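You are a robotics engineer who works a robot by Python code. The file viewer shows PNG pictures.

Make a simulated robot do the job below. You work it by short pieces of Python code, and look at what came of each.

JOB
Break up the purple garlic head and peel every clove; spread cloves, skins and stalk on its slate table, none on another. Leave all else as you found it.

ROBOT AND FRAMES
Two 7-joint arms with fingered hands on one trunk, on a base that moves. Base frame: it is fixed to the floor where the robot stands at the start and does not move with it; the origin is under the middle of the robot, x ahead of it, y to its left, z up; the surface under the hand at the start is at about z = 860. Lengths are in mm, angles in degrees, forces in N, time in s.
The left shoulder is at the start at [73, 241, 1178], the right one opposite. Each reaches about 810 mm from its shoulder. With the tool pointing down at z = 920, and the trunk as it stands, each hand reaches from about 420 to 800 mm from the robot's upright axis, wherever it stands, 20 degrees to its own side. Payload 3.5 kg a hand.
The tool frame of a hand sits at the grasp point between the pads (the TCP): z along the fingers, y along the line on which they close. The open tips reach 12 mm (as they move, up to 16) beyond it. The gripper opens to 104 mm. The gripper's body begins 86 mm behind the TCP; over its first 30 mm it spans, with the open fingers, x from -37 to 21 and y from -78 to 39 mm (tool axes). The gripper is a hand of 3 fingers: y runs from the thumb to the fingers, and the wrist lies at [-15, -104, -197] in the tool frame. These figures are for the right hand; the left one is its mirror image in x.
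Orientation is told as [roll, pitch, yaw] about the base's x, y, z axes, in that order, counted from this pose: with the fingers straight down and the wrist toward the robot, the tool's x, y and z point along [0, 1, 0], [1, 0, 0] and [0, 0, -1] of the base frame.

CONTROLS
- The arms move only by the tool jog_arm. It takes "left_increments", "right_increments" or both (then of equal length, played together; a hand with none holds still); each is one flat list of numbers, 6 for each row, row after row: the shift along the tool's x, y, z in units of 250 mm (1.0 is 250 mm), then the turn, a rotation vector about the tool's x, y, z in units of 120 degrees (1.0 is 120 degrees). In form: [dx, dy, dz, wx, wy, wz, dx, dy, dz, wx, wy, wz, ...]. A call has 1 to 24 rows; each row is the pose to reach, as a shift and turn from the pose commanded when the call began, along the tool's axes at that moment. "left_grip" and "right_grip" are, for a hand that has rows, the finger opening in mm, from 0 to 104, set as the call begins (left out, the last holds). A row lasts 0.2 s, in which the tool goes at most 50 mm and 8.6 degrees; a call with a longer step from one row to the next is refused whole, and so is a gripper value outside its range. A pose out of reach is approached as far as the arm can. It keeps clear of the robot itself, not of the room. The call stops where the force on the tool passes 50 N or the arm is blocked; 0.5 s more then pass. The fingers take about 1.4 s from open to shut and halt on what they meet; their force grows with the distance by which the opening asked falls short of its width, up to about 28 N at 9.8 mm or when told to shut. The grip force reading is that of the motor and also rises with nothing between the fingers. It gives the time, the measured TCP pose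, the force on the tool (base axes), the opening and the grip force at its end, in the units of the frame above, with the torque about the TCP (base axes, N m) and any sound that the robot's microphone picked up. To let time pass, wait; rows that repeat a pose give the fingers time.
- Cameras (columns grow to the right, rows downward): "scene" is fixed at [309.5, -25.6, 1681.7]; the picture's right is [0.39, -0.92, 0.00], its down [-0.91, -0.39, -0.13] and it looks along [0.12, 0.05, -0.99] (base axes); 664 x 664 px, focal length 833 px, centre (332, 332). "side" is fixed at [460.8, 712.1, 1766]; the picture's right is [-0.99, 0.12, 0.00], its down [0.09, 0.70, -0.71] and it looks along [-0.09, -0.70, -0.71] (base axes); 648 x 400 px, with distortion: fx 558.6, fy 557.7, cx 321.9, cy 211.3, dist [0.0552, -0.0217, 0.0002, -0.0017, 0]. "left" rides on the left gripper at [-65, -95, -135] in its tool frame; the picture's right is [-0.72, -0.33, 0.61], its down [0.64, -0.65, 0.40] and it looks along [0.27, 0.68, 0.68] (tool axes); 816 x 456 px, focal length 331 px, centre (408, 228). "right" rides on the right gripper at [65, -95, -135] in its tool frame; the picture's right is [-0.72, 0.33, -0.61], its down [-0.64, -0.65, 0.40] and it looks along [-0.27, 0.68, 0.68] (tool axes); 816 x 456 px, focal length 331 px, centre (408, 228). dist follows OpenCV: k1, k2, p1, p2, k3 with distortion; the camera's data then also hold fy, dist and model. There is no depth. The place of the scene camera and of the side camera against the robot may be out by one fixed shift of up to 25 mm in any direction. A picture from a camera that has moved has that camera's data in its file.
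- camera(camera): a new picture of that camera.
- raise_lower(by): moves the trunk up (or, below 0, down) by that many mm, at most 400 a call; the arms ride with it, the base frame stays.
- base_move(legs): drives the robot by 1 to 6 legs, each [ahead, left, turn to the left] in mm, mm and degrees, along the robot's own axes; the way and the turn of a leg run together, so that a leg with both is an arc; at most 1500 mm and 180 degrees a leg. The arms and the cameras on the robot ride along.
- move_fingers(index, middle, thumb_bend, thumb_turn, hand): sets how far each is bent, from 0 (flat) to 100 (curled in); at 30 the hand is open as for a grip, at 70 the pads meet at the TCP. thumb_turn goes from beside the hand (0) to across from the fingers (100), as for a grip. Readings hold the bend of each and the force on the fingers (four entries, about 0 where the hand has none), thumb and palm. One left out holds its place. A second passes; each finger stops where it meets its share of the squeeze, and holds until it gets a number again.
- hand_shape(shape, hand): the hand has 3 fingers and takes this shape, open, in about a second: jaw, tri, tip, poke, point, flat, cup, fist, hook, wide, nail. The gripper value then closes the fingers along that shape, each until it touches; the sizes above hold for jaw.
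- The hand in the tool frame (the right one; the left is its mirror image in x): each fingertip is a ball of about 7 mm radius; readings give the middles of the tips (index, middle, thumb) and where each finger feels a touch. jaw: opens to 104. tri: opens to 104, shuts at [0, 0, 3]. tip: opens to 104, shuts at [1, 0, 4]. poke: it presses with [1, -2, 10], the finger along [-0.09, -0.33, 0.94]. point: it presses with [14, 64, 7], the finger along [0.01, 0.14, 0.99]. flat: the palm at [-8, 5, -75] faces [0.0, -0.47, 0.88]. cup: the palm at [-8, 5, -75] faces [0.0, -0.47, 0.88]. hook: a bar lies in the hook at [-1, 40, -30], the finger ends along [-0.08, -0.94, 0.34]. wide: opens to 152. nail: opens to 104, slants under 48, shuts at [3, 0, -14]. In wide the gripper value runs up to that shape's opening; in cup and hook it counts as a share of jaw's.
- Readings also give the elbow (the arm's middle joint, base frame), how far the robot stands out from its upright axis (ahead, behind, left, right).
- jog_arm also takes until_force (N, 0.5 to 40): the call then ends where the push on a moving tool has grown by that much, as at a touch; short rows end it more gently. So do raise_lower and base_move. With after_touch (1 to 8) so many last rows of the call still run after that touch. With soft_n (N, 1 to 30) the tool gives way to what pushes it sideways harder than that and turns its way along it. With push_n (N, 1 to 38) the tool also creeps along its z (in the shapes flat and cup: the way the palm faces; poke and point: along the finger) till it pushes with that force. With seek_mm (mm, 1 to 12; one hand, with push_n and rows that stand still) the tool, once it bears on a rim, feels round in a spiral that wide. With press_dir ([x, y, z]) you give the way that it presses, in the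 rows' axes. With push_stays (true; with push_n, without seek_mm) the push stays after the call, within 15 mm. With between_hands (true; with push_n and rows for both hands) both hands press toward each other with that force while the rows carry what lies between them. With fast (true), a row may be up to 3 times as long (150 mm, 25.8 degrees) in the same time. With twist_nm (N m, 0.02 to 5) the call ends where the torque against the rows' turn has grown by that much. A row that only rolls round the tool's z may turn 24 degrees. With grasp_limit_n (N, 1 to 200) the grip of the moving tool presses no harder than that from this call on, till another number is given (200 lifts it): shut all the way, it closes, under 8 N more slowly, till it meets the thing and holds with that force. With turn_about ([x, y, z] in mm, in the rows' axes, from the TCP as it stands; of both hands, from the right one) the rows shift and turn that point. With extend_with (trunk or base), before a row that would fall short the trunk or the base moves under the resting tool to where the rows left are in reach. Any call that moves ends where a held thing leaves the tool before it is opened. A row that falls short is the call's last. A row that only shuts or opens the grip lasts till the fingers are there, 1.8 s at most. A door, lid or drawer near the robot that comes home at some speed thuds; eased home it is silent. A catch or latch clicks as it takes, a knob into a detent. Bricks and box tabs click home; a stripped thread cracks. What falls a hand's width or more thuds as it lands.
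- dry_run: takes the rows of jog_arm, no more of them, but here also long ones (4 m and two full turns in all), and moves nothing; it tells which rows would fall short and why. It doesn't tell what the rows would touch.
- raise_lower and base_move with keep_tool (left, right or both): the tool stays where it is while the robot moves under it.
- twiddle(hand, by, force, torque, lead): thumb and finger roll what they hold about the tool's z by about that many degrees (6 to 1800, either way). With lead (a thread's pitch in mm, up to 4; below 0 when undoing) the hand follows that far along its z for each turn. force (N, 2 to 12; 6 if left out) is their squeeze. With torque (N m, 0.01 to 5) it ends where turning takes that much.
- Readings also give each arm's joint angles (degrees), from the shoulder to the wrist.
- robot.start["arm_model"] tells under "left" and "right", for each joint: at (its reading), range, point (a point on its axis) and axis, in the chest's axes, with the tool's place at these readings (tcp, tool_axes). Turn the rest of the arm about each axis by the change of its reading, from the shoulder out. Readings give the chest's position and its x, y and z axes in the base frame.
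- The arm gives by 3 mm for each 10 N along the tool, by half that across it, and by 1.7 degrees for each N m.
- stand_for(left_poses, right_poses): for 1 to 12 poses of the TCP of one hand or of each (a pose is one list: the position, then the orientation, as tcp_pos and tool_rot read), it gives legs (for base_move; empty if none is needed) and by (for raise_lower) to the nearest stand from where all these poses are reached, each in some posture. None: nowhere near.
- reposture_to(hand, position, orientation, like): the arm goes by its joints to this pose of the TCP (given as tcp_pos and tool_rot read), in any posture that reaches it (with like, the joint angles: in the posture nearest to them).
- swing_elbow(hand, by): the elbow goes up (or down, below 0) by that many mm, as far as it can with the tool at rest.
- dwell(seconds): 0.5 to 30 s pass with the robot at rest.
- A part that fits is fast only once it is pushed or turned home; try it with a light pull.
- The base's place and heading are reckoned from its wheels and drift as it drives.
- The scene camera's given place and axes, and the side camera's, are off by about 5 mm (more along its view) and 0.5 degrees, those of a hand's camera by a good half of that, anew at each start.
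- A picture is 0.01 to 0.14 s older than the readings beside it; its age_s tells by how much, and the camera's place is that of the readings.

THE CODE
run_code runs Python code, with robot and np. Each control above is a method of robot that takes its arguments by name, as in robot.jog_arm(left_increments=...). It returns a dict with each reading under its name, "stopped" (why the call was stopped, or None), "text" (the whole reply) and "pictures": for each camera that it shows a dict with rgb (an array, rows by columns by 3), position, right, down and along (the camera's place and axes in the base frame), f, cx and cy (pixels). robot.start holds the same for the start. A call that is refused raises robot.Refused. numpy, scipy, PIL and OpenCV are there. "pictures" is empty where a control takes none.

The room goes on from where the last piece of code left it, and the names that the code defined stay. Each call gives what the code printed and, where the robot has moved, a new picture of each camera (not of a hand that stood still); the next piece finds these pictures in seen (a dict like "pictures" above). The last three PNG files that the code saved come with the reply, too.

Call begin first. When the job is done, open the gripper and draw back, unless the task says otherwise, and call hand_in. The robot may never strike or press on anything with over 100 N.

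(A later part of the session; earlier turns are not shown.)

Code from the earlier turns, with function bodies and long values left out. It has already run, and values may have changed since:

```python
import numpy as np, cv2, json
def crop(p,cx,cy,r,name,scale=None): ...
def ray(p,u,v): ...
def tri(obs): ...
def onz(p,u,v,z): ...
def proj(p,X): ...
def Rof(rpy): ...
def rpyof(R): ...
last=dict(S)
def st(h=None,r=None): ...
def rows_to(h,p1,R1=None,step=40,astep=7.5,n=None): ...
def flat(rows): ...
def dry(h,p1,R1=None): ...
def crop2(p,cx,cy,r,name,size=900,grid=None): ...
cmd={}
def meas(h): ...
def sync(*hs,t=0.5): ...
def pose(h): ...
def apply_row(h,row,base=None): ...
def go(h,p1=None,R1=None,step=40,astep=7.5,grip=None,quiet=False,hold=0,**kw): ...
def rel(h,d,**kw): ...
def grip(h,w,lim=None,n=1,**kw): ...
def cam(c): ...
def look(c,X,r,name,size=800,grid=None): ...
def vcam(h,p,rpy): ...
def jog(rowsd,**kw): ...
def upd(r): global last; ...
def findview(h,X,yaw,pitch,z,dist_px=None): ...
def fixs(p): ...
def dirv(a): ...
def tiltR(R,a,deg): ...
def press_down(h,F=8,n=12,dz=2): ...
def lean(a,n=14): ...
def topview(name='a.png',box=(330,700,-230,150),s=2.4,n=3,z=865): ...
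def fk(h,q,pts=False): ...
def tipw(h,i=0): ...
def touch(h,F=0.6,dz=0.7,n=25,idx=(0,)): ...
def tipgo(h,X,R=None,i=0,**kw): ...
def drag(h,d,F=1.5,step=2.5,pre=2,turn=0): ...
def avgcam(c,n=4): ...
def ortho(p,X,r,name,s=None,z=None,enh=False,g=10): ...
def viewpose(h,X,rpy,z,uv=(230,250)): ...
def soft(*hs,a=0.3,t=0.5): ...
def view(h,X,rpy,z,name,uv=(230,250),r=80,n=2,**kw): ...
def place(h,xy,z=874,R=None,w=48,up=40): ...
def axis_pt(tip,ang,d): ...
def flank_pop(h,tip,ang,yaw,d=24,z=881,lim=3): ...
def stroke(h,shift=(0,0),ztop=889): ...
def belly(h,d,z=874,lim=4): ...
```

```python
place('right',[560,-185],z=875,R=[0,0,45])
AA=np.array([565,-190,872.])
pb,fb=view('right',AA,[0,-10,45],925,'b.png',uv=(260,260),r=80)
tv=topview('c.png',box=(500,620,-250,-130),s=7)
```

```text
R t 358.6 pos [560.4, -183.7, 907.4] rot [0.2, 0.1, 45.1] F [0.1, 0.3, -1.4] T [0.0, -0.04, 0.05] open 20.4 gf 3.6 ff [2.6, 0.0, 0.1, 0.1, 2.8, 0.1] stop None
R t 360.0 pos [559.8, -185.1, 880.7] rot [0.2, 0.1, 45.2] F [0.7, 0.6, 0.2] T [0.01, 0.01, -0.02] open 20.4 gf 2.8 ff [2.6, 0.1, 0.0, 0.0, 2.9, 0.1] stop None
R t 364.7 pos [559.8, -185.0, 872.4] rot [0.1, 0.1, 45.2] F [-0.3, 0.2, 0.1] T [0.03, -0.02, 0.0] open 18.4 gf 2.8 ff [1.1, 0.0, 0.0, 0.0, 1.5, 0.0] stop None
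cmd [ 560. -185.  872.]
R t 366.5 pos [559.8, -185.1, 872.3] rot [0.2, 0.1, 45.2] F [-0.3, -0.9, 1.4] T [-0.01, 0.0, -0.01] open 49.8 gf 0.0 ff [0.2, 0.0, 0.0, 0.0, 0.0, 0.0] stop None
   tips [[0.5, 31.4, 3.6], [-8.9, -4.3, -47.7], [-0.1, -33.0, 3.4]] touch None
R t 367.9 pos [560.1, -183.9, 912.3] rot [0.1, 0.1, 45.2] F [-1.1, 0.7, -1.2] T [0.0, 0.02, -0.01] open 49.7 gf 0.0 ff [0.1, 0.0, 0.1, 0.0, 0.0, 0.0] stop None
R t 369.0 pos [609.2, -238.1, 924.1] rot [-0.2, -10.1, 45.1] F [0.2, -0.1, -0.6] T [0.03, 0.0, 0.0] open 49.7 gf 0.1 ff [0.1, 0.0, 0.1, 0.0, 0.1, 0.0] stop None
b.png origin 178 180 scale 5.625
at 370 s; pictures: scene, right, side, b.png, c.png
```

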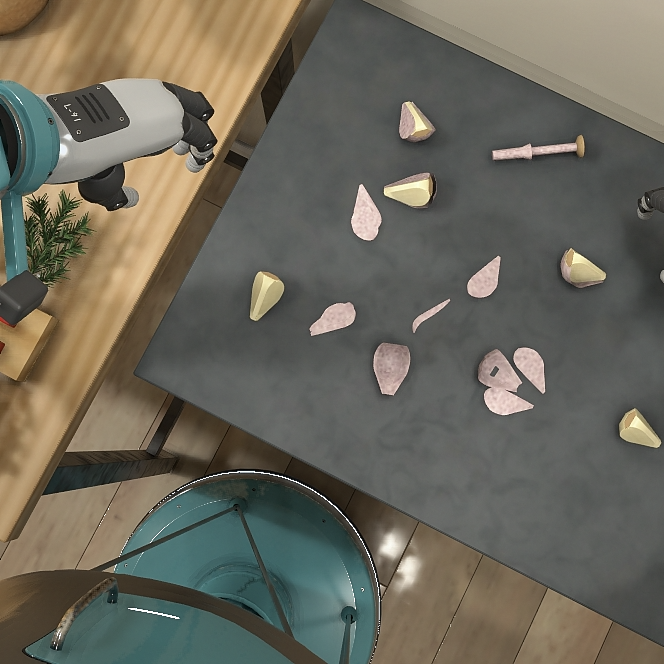

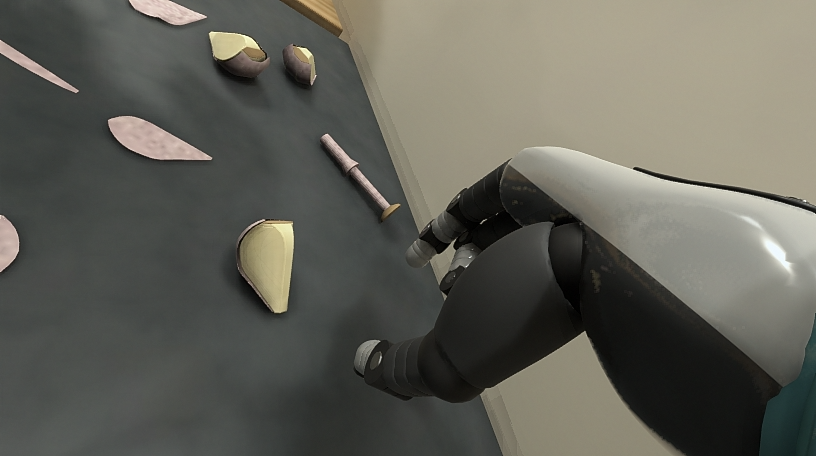

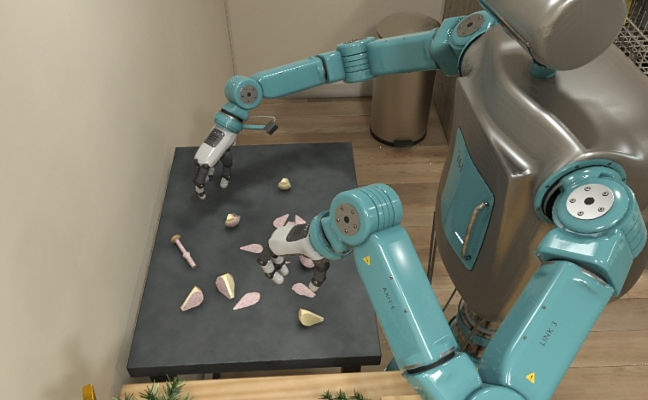

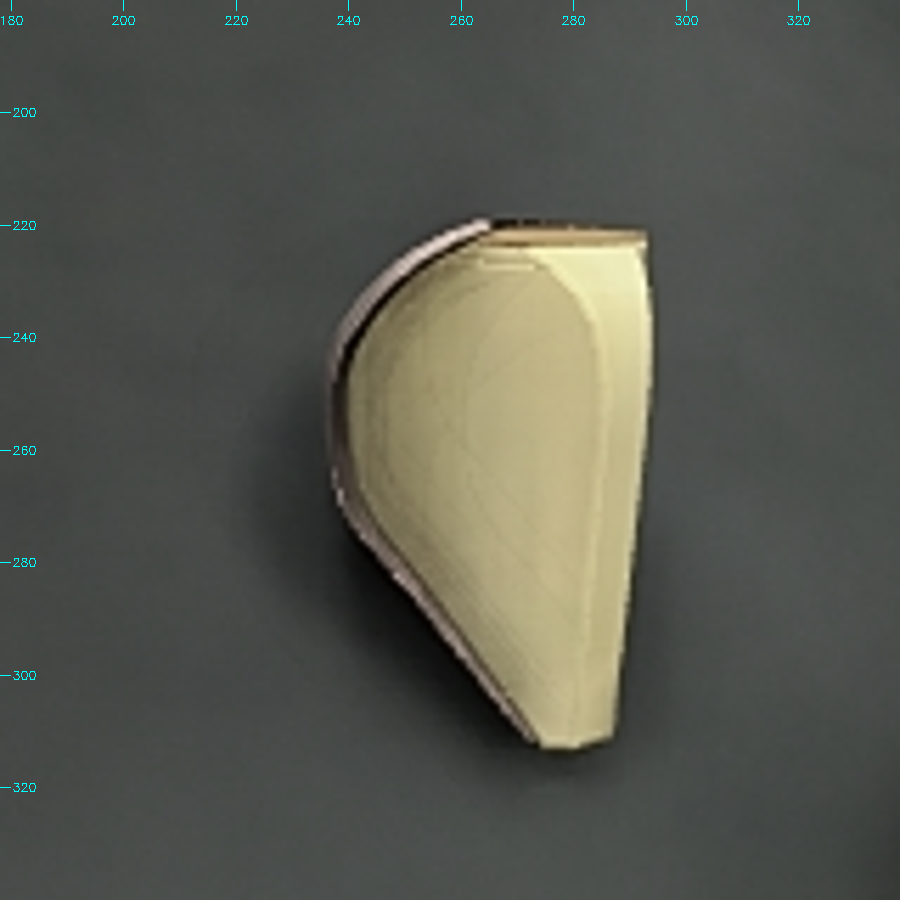

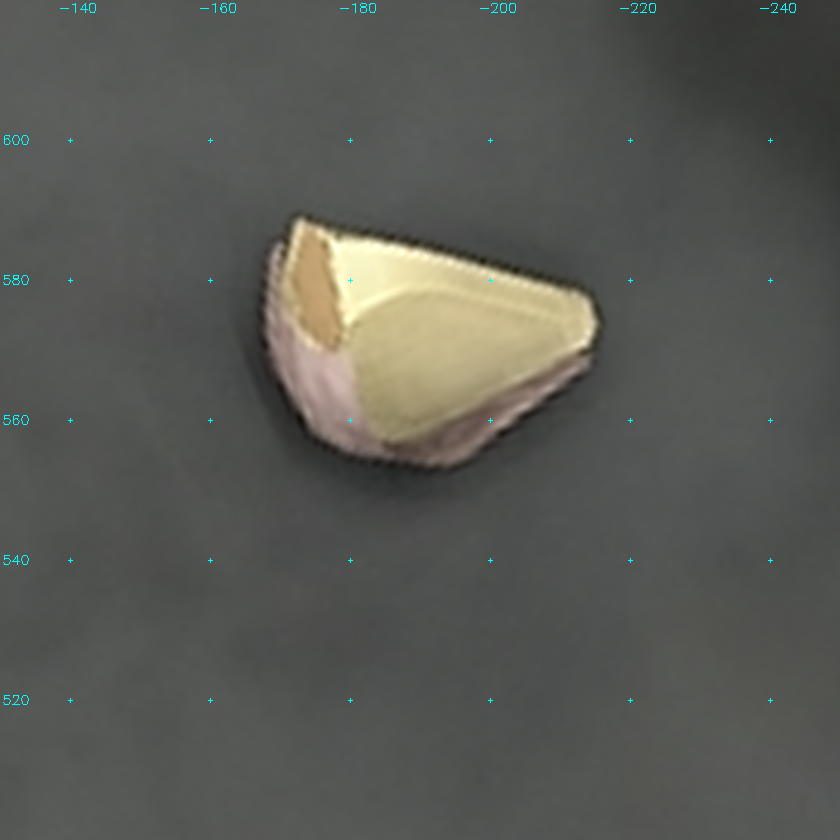

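```python
ps=fixs(cam('scene'))
u,v=proj(ps,[582,-182,865]); T,_=tri([(ps,u,v),(pb,287,232)]); print(T,_)
r=upd(robot.hand_shape(shape='poke',hand='right'))
go('right',[580,-190,925],[0,0,10],hold=2); soft('right')
tipgo('right',[574.5,-179,900],step=8,hold=1)
r=touch('right',F=0.5,dz=1)
AA=np.array([573,-188,875.])
f=look('right',AA,70,'a.png',grid=20)
r=drag('right',[0,-15],F=2,step=1.5,pre=2)
f=look('right',AA+[0,-15,0],70,'b.png',grid=20)
```

```text
[ 576.9 -178.8  885.4] [1.6, 1.6]
R t 372.8 pos [580.1, -190.1, 925.6] rot [0.2, 0.1, 10.0] F [0.2, 0.8, -0.5] T [0.0, 0.01, 0.0] open 0.0 gf 0.1 ff [0.1, 0.1, 0.0, 0.0, 0.0, 0.1] stop None
R t 374.5 pos [573.7, -180.7, 903.2] rot [0.1, 0.1, 10.0] F [0.8, 0.3, -0.1] T [-0.02, 0.01, 0.01] open 0.0 gf 0.1 ff [0.0, 0.0, 0.1, 0.1, 0.0, 0.0] stop None
R t 376.1 pos [575.0, -181.2, 902.3] rot [0.2, 0.0, 10.0] F [-0.3, 0.0, 1.5] T [0.03, -0.01, -0.01] open 0.0 gf 0.1 ff [2.1, 0.0, 0.0, 0.0, 0.1, 0.0] stop None
   tip [ 575.4 -178.8  899.2] cmd [ 574.1 -181.4  900.1] [[4.9, 3.3, 10.8], None, None]
a.png origin 310 244 scale 5.714285714285714
R t 379.1 pos [573.8, -195.1, 901.5] rot [0.2, 0.0, 10.0] F [0.1, 0.6, 4.1] T [0.0, 0.0, 0.0] open 0.0 gf 0.1 ff [3.9, 0.0, 0.0, 0.0, 0.1, 0.0] stop None
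   tip [ 577.  -192.6  897.2] [[3.4, 6.1, 12.0], None, None]
b.png origin 309 244 scale 5.714285714285714
at 379 s; pictures: scene, right, side, a.png, b.png
```

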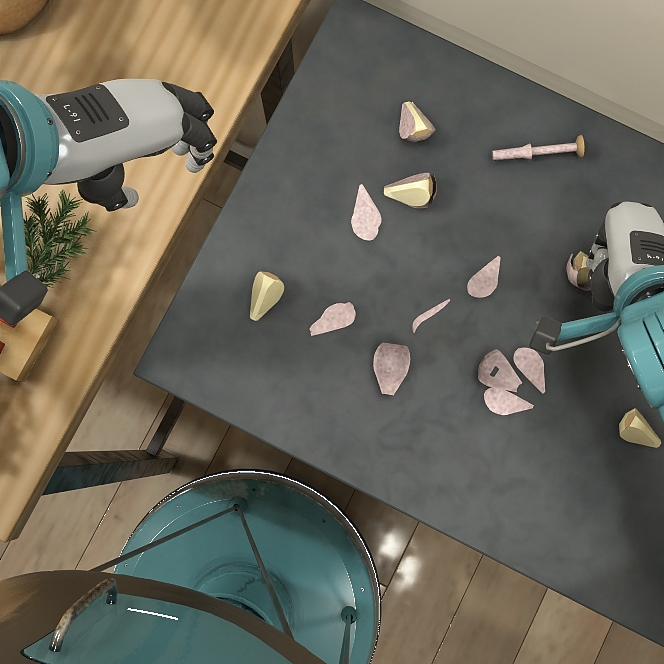

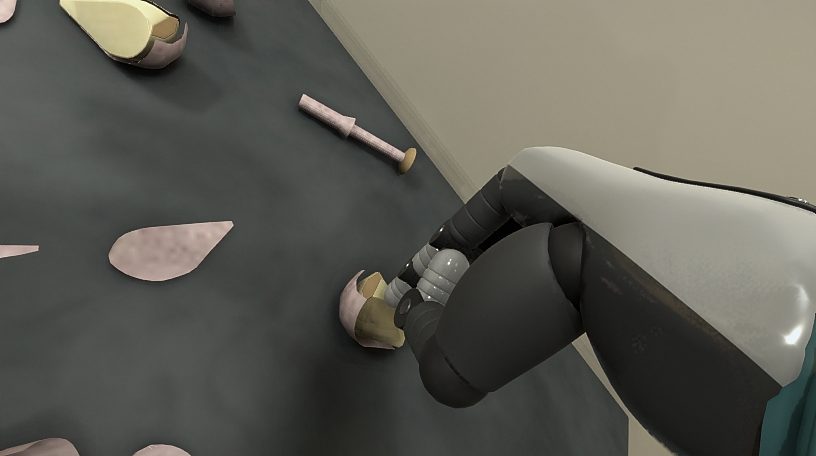

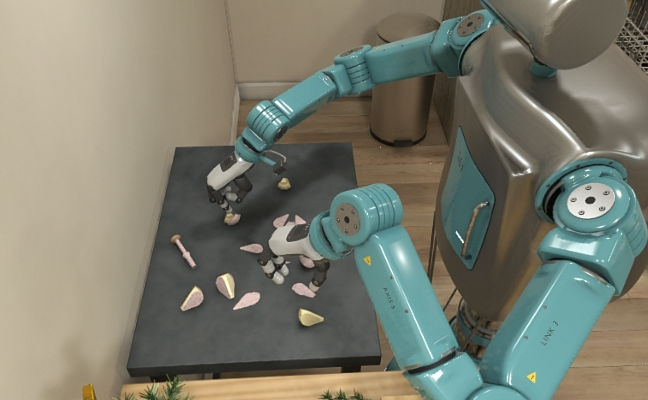

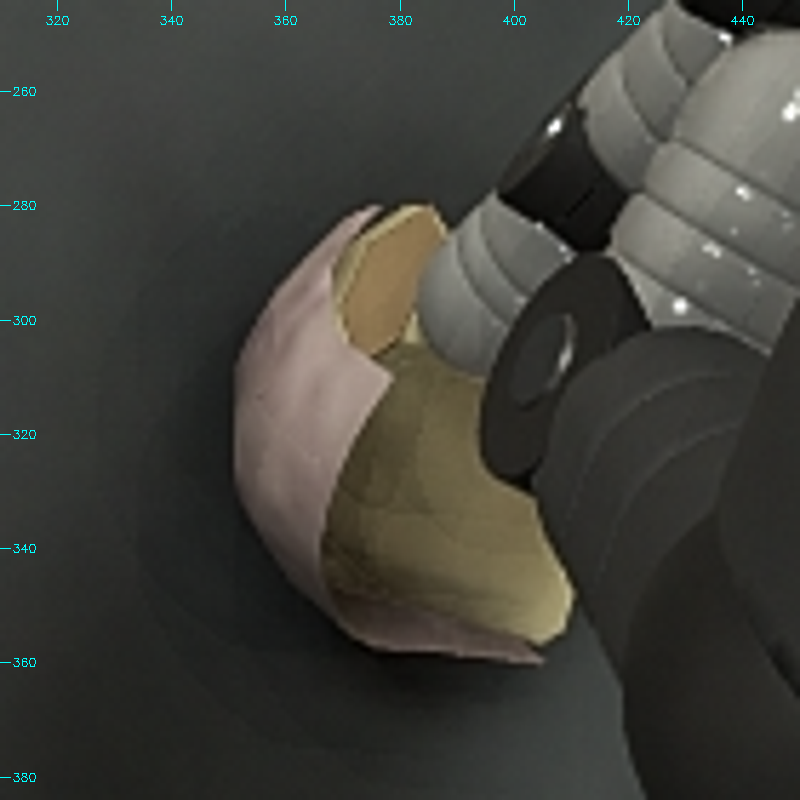

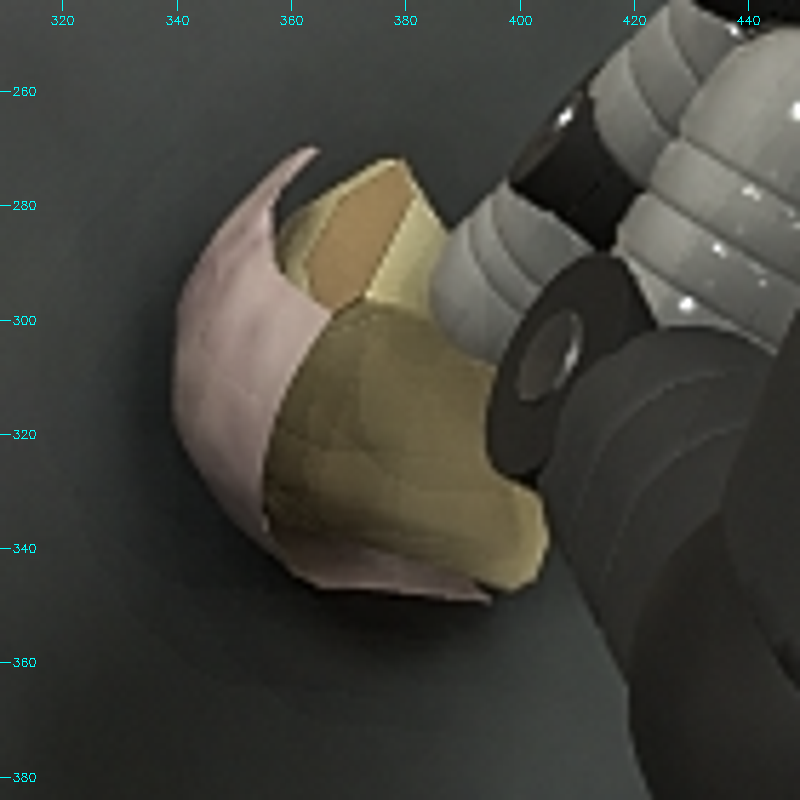

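```python
rel('right',[0,0,6],step=3)
tipgo('right',[575,-182,902],step=5,hold=1)
r=touch('right',F=0.5,dz=0.7)
f=look('right',AA+[0,-8,0],70,'a.png',grid=20)
r=drag('right',[0,-12],F=2,step=1.5,pre=2)
f=look('right',AA+[0,-15,0],70,'b.png',grid=20)
r=drag('right',[0,-12],F=2,step=1.5,pre=0)
f=look('right',AA+[0,-25,0],70,'c.png',grid=20)
```

```text
R t 380.1 pos [574.2, -196.1, 905.4] rot [0.2, 0.1, 10.0] F [0.2, -0.7, 0.1] T [-0.02, -0.01, -0.02] open 0.0 gf 0.0 ff [0.1, 0.1, 0.0, 0.0, 0.0, 0.0] stop None
R t 381.0 pos [576.1, -185.9, 904.4] rot [0.1, 0.1, 10.0] F [-1.0, -0.4, -0.6] T [-0.01, 0.03, 0.01] open 0.0 gf 0.0 ff [0.0, 0.0, 0.0, 0.0, 0.0, 0.1] stop None
R t 383.7 pos [575.8, -185.1, 899.9] rot [0.2, 0.1, 10.0] F [0.6, 0.0, 0.2] T [0.01, 0.03, 0.01] open 0.0 gf 0.1 ff [1.2, 0.1, 0.0, 0.0, 0.0, 0.0] stop None
   tip [ 575.8 -182.8  896.7] cmd [ 575.  -184.3  901. ] [[0.0, 2.5, 9.9], None, None]
a.png origin 313 250 scale 5.714285714285714
R t 386.3 pos [575.6, -198.7, 898.2] rot [0.2, 0.1, 10.0] F [-0.2, -0.4, 1.4] T [-0.02, 0.01, -0.02] open 0.0 gf 0.1 ff [1.1, 0.0, 0.1, 0.0, 0.1, 0.0] stop None
   tip [ 576.3 -197.   895.6] [[-3.2, 3.0, 10.1], None, None]
b.png origin 308 242 scale 5.714285714285714
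R t 388.6 pos [576.8, -209.3, 900.3] rot [0.3, 0.0, 10.0] F [0.4, 0.8, 4.1] T [0.01, -0.01, 0.03] open 0.0 gf 0.2 ff [4.3, 0.0, 0.0, 0.0, 0.1, 0.1] stop None
   tip [ 576.9 -207.7  897.3] [[1.3, 2.6, 9.6], None, None]
c.png origin 305 241 scale 5.714285714285714
at 389 s; pictures: scene, right, side, a.png, b.png, c.png
```

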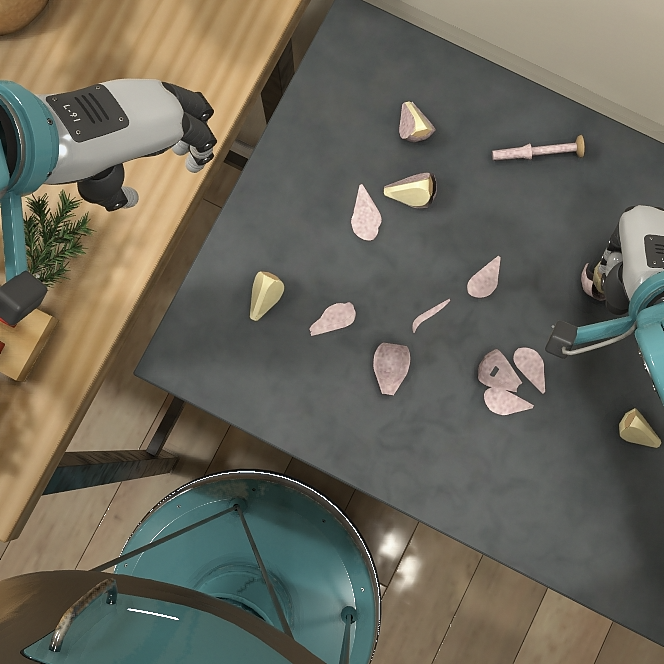

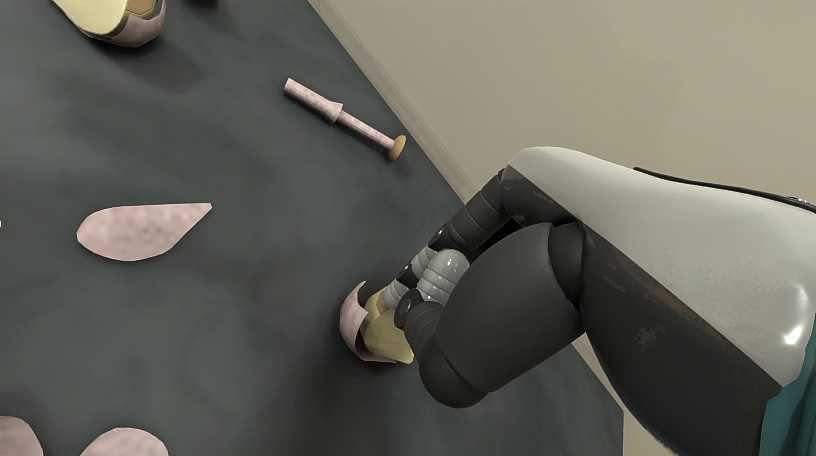

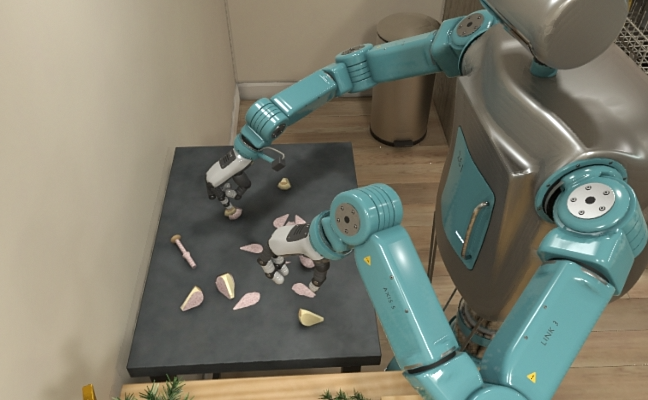

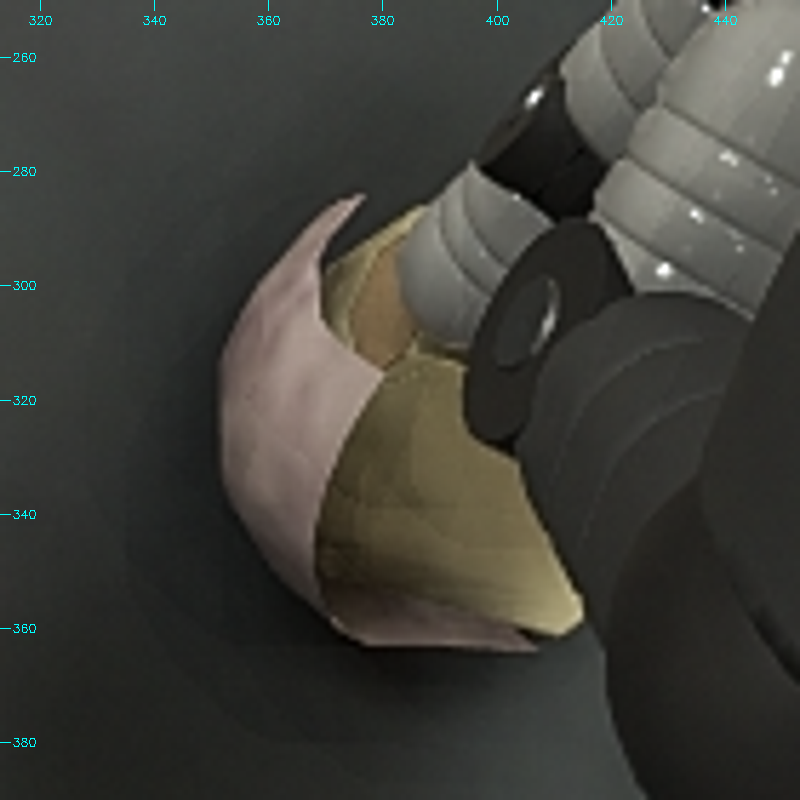

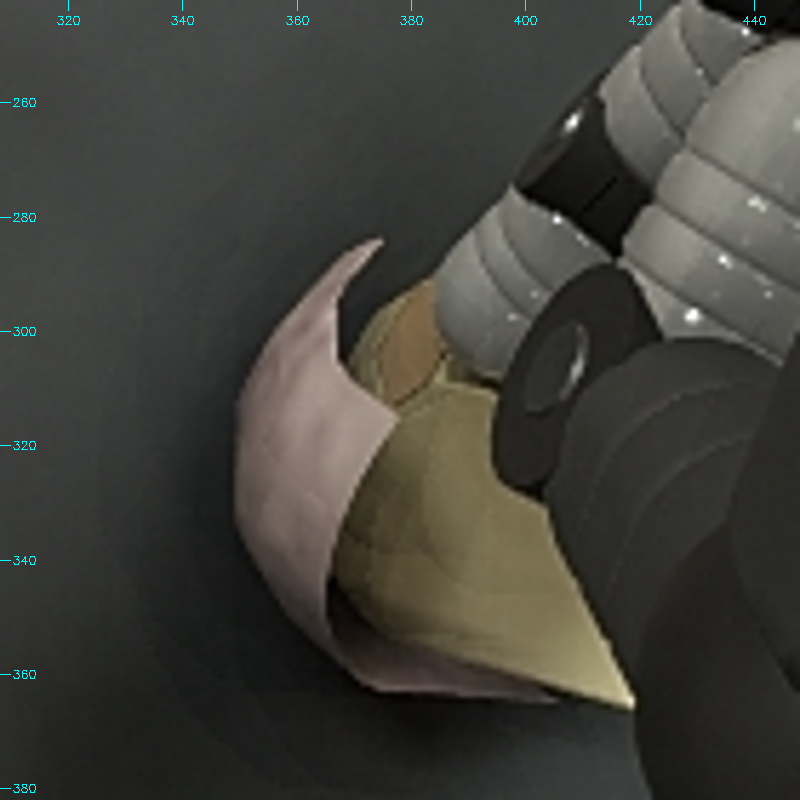

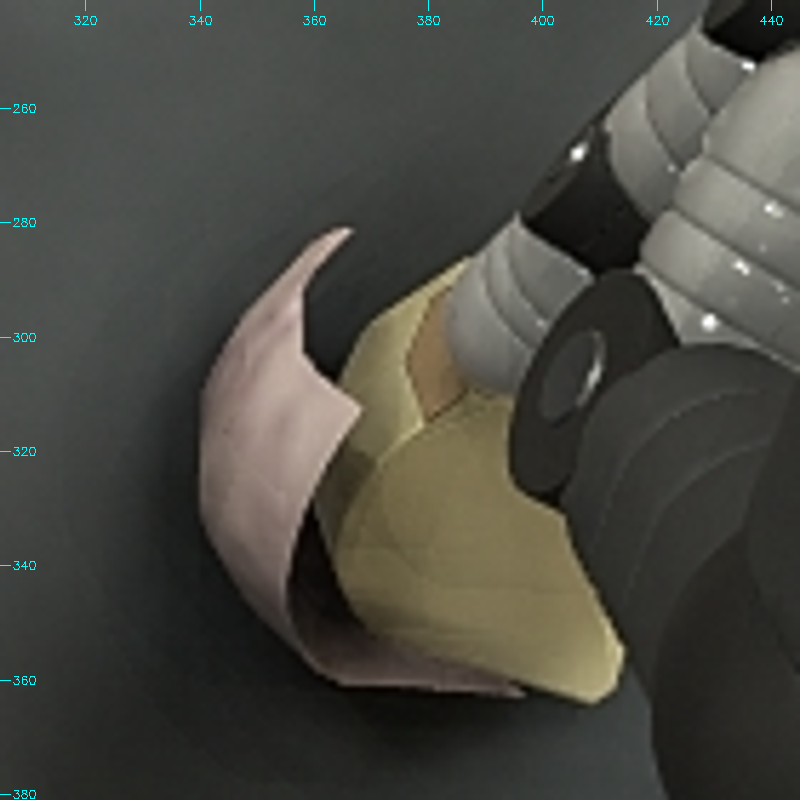

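```python
r=drag('right',[0,-14],F=2,step=1.5,pre=0)
rel('right',[0,0,25],step=5)
r=upd(robot.hand_shape(shape='tip',hand='right'))
AA=np.array([573,-232,872.])
pb,fb=view('right',AA,[0,-10,10],930,'b.png',uv=(260,260),r=90,grip=50)
tv=topview('c.png',box=(510,630,-280,-160),s=7)
```

```text
R t 391.4 pos [576.0, -223.0, 900.9] rot [0.2, 0.1, 10.0] F [1.0, 0.4, -0.3] T [0.0, 0.01, -0.01] open 0.0 gf 0.0 ff [0.0, 0.0, 0.1, 0.0, 0.0, 0.0] stop None
   tip [ 576.6 -220.7  899.2] None
R t 393.0 pos [574.8, -224.2, 926.9] rot [0.2, 0.1, 10.0] F [0.0, -0.9, 0.0] T [-0.03, 0.01, 0.02] open 0.0 gf 0.1 ff [0.1, 0.0, 0.0, 0.1, 0.0, 0.1] stop None
R t 395.0 pos [576.2, -296.4, 930.1] rot [-0.1, -10.3, 10.1] F [0.5, 0.5, 1.2] T [0.01, 0.02, 0.0] open 53.8 gf 1.5 ff [0.0, 0.0, 0.0, 0.0, 0.1, 0.1] stop None
b.png origin 172 168 scale 5.0
at 396 s; pictures: scene, right, side, b.png, c.png
```

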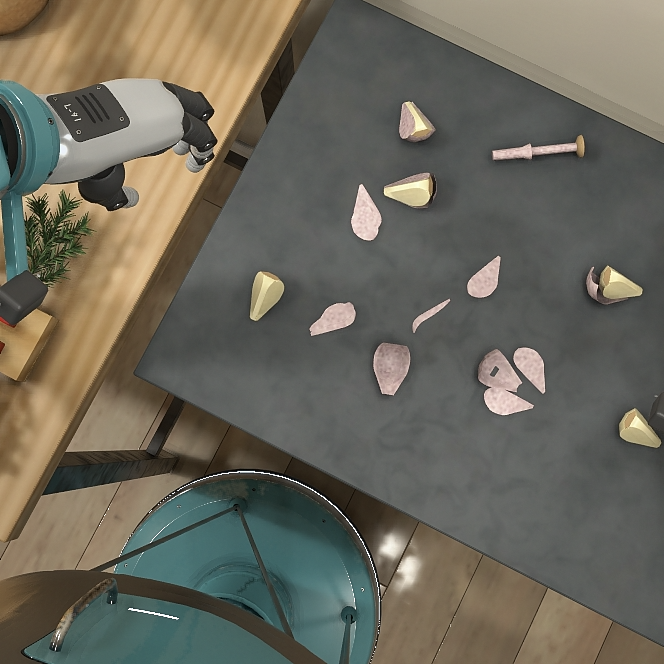

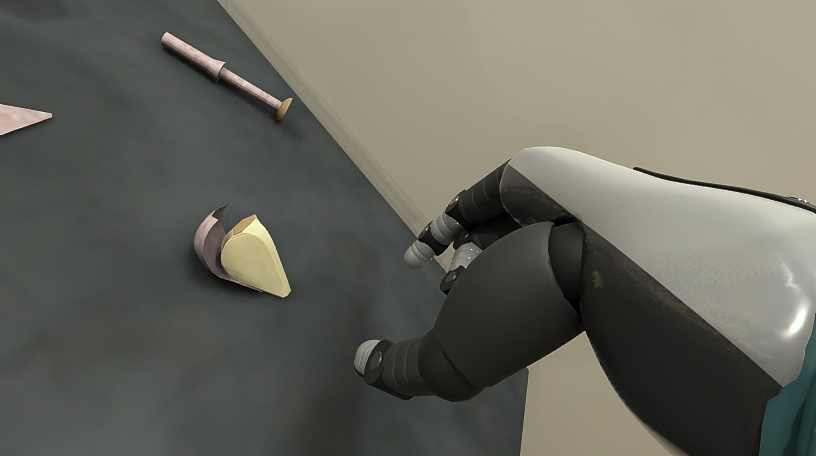

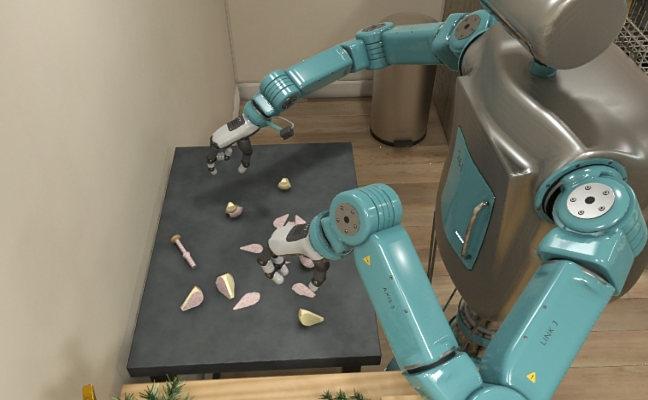

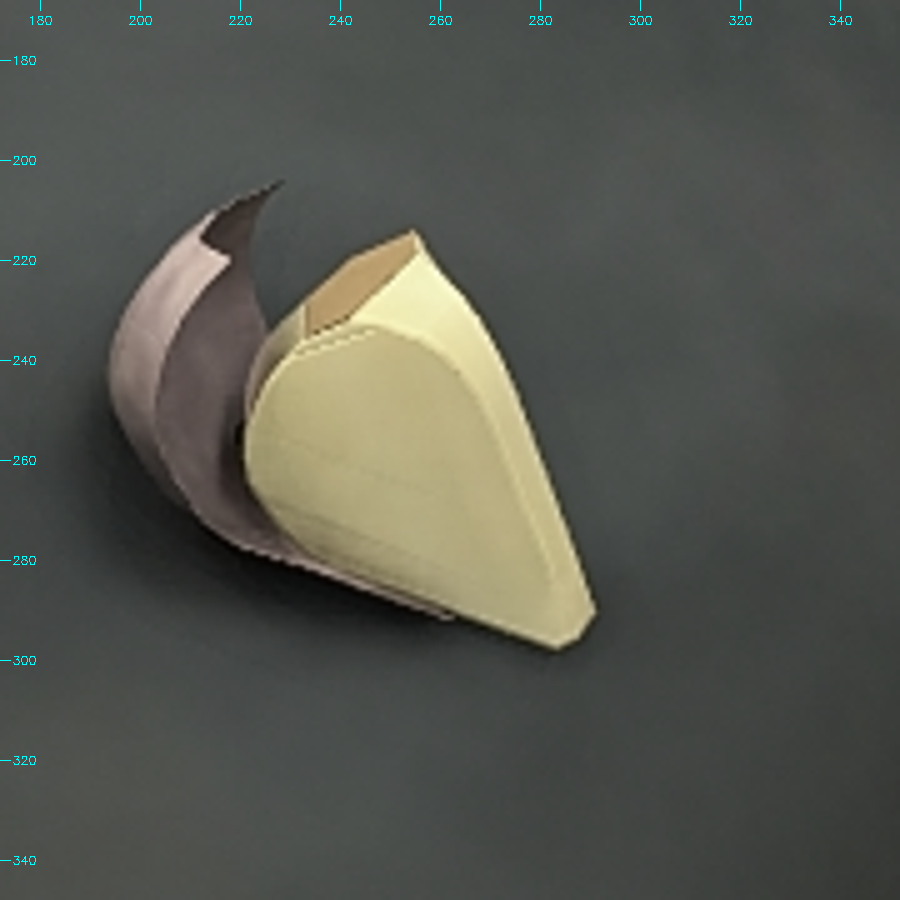

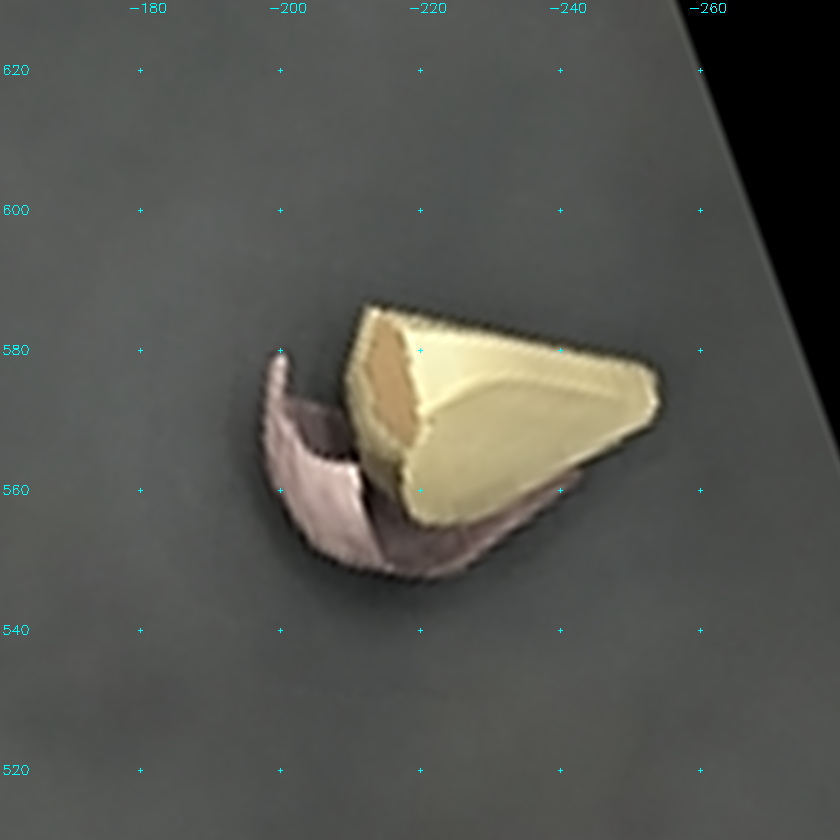

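```python
dry('right',[567,-203,887],[0,0,85])
go('right',[567,-215,935],[0,0,85],grip=0,grasp_limit_n=3)
go('right',[567,-203.5,915],None,step=10,hold=2); soft('right'); print(last['right_fingertips'])
go('right',[567,-203.5,899],None,step=6,hold=1)
AA=np.array([570,-212,875.])
f=look('right',AA,70,'a.png',grid=20)
for i in range(6):
    r=go('right',cmd['right'][0]+[0,0,-2],None,step=1)
    if r['right_wrist_force'][2]>3: break
f=look('right',AA,70,'b.png',grid=20)
```

```text
right [567, -203, 887] every row is in reach
right fingertips at the last pose, as now bent (base frame): [[570.0, -173.0, 883.0], [576.0, -208.0, 935.0], [565.0, -235.0, 884.0]]
R t 398.3 pos [566.7, -214.9, 934.6] rot [-0.3, 0.1, 85.0] F [-0.4, -0.3, -0.5] T [0.02, 0.0, 0.03] open 0.2 gf 2.8 ff [0.0, 0.0, 0.0, 0.0, 0.0, 0.0] stop None
R t 399.4 pos [567.2, -203.3, 913.0] rot [-0.3, 0.1, 84.8] F [-0.3, -0.5, 0.1] T [-0.01, -0.02, -0.01] open 0.2 gf 2.9 ff [0.0, 0.1, 0.1, 0.0, 0.0, 0.0] stop None
[[2.2, 3.3, 3.9], [-9.0, -3.8, -54.3], [0.5, -8.4, 2.6]]
R t 400.9 pos [566.8, -202.9, 898.9] rot [-0.2, 0.1, 84.8] F [0.4, 0.1, 0.0] T [-0.01, 0.0, 0.0] open 0.2 gf 3.1 ff [0.0, 0.0, 0.1, 0.0, 0.1, 0.0] stop None
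a.png origin 303 252 scale 5.714285714285714
R t 401.8 pos [566.2, -203.2, 896.6] rot [-0.3, 0.1, 84.8] F [-0.6, 0.4, 1.3] T [0.01, 0.02, -0.02] open 0.2 gf 2.6 ff [0.1, 0.0, 0.0, 0.1, 0.1, 0.1] stop None
R t 402.6 pos [566.9, -203.9, 895.8] rot [-0.3, 0.1, 84.8] F [0.4, 0.3, 0.1] T [-0.01, 0.0, 0.0] open 0.2 gf 3.0 ff [0.0, 0.0, 0.0, 0.0, 0.1, 0.0] stop None
R t 403.5 pos [565.9, -203.3, 893.5] rot [-0.3, 0.1, 84.8] F [0.2, 0.0, 2.0] T [-0.02, 0.0, 0.0] open 0.2 gf 3.0 ff [0.0, 0.0, 0.0, 0.1, 0.0, 0.0] stop None
R t 404.2 pos [567.0, -203.1, 891.0] rot [-0.3, 0.1, 84.8] F [-0.1, -0.1, -0.3] T [-0.02, 0.04, 0.0] open 0.2 gf 3.5 ff [0.0, 0.0, 0.1, 0.0, 0.0, 0.0] stop None
R t 404.9 pos [567.9, -203.3, 889.1] rot [-0.2, 0.1, 84.8] F [-0.5, -0.2, -1.0] T [-0.03, 0.02, -0.02] open 0.2 gf 2.8 ff [0.0, 0.0, 0.0, 0.1, 0.0, 0.0] stop None
R t 405.6 pos [567.8, -204.5, 887.1] rot [-0.3, 0.1, 84.8] F [0.2, -0.2, 0.4] T [0.0, 0.0, 0.0] open 0.2 gf 3.5 ff [0.0, 0.0, 0.0, 0.0, 0.0, 0.1] stop None
b.png origin 313 246 scale 5.714285714285714
at 406 s; pictures: scene, right, side, a.png, b.png
```

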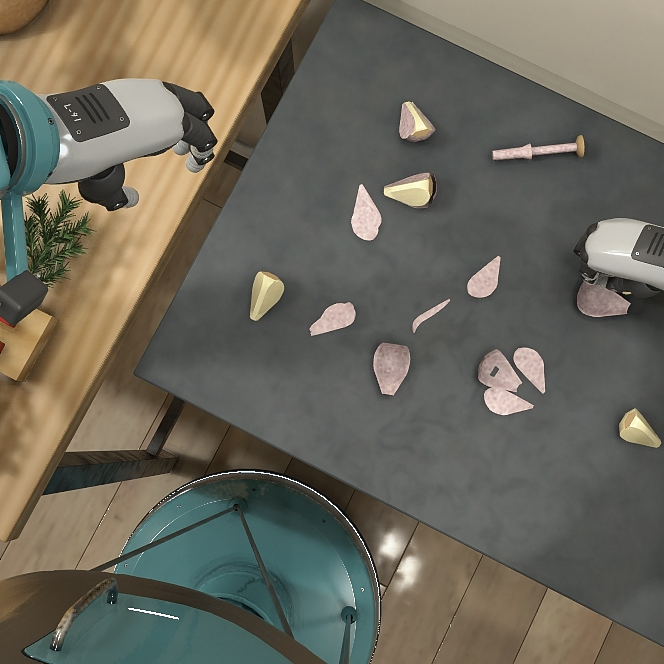

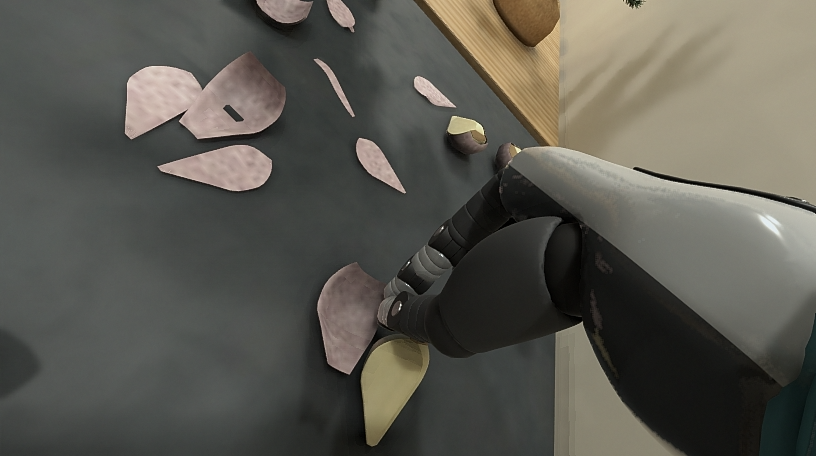

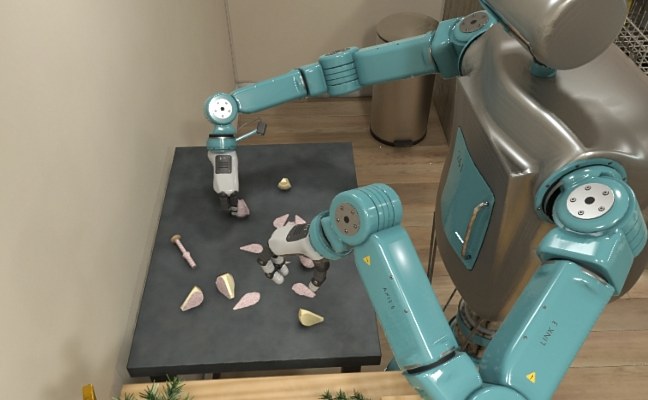

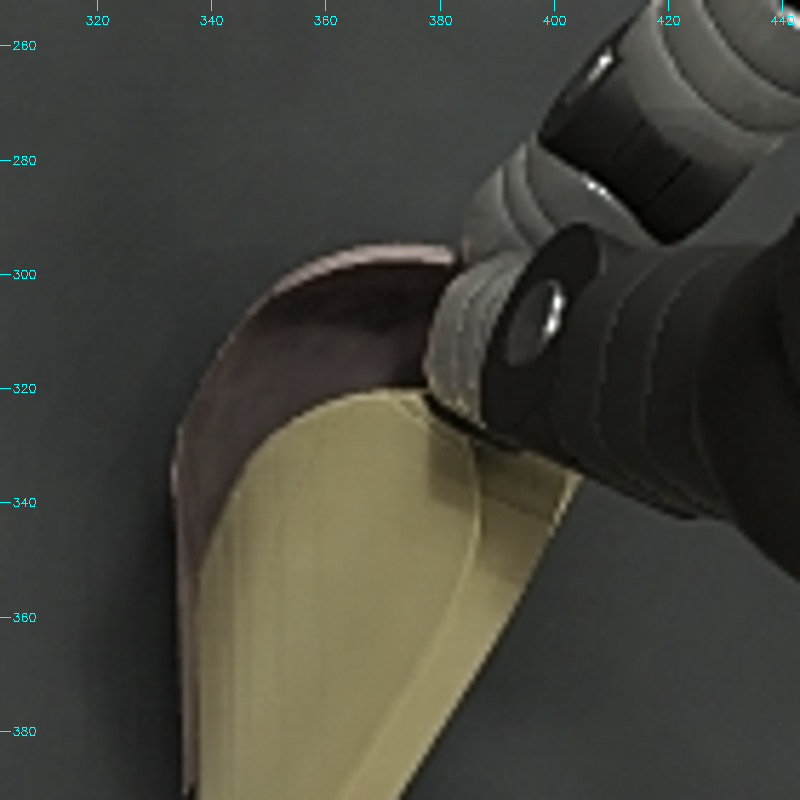

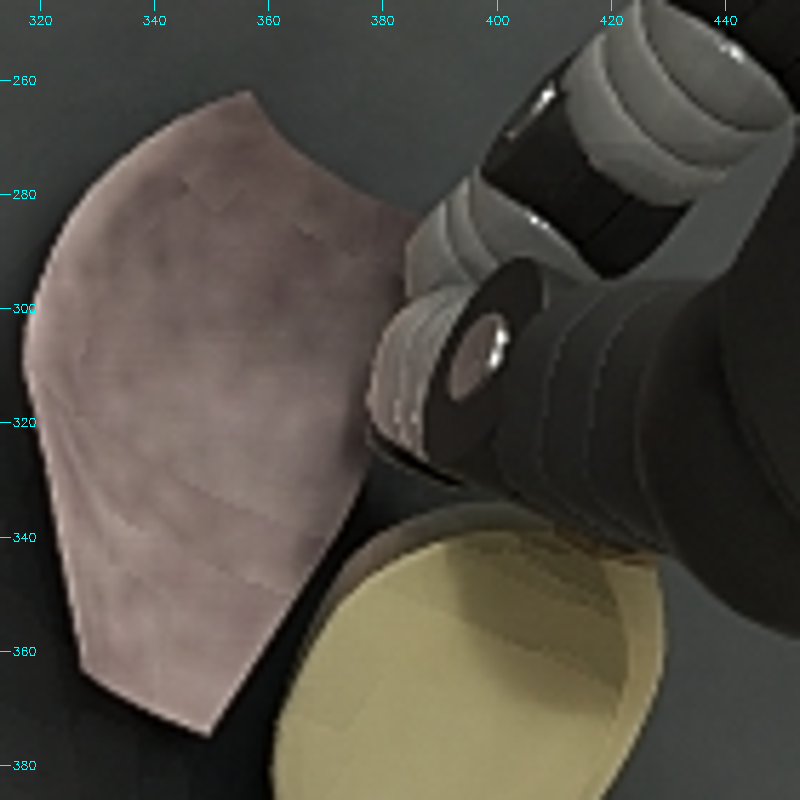

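```python
rel('right',[0,0,40],step=6)
AA=np.array([580,-235,872.])
pb,fb=view('right',AA,[0,-10,20],930,'b.png',uv=(260,260),r=90,grip=50)
tv=topview('c.png',box=(510,630,-280,-160),s=7)
```

```text
R t 407.3 pos [568.3, -204.3, 927.1] rot [-0.3, 0.1, 84.8] F [0.7, -0.8, 0.1] T [0.0, 0.0, -0.01] open 0.2 gf 3.0 ff [0.0, 0.1, 0.0, 0.1, 0.0, 0.0] stop None
R t 409.6 pos [595.8, -297.2, 931.4] rot [0.1, -10.1, 20.0] F [-0.5, 0.8, 0.2] T [0.03, 0.01, 0.0] open 48.5 gf 0.0 ff [0.1, 0.0, 0.0, 0.0, 0.0, 0.1] stop None
b.png origin 169 170 scale 5.0
at 410 s; pictures: scene, right, side, b.png, c.png
```

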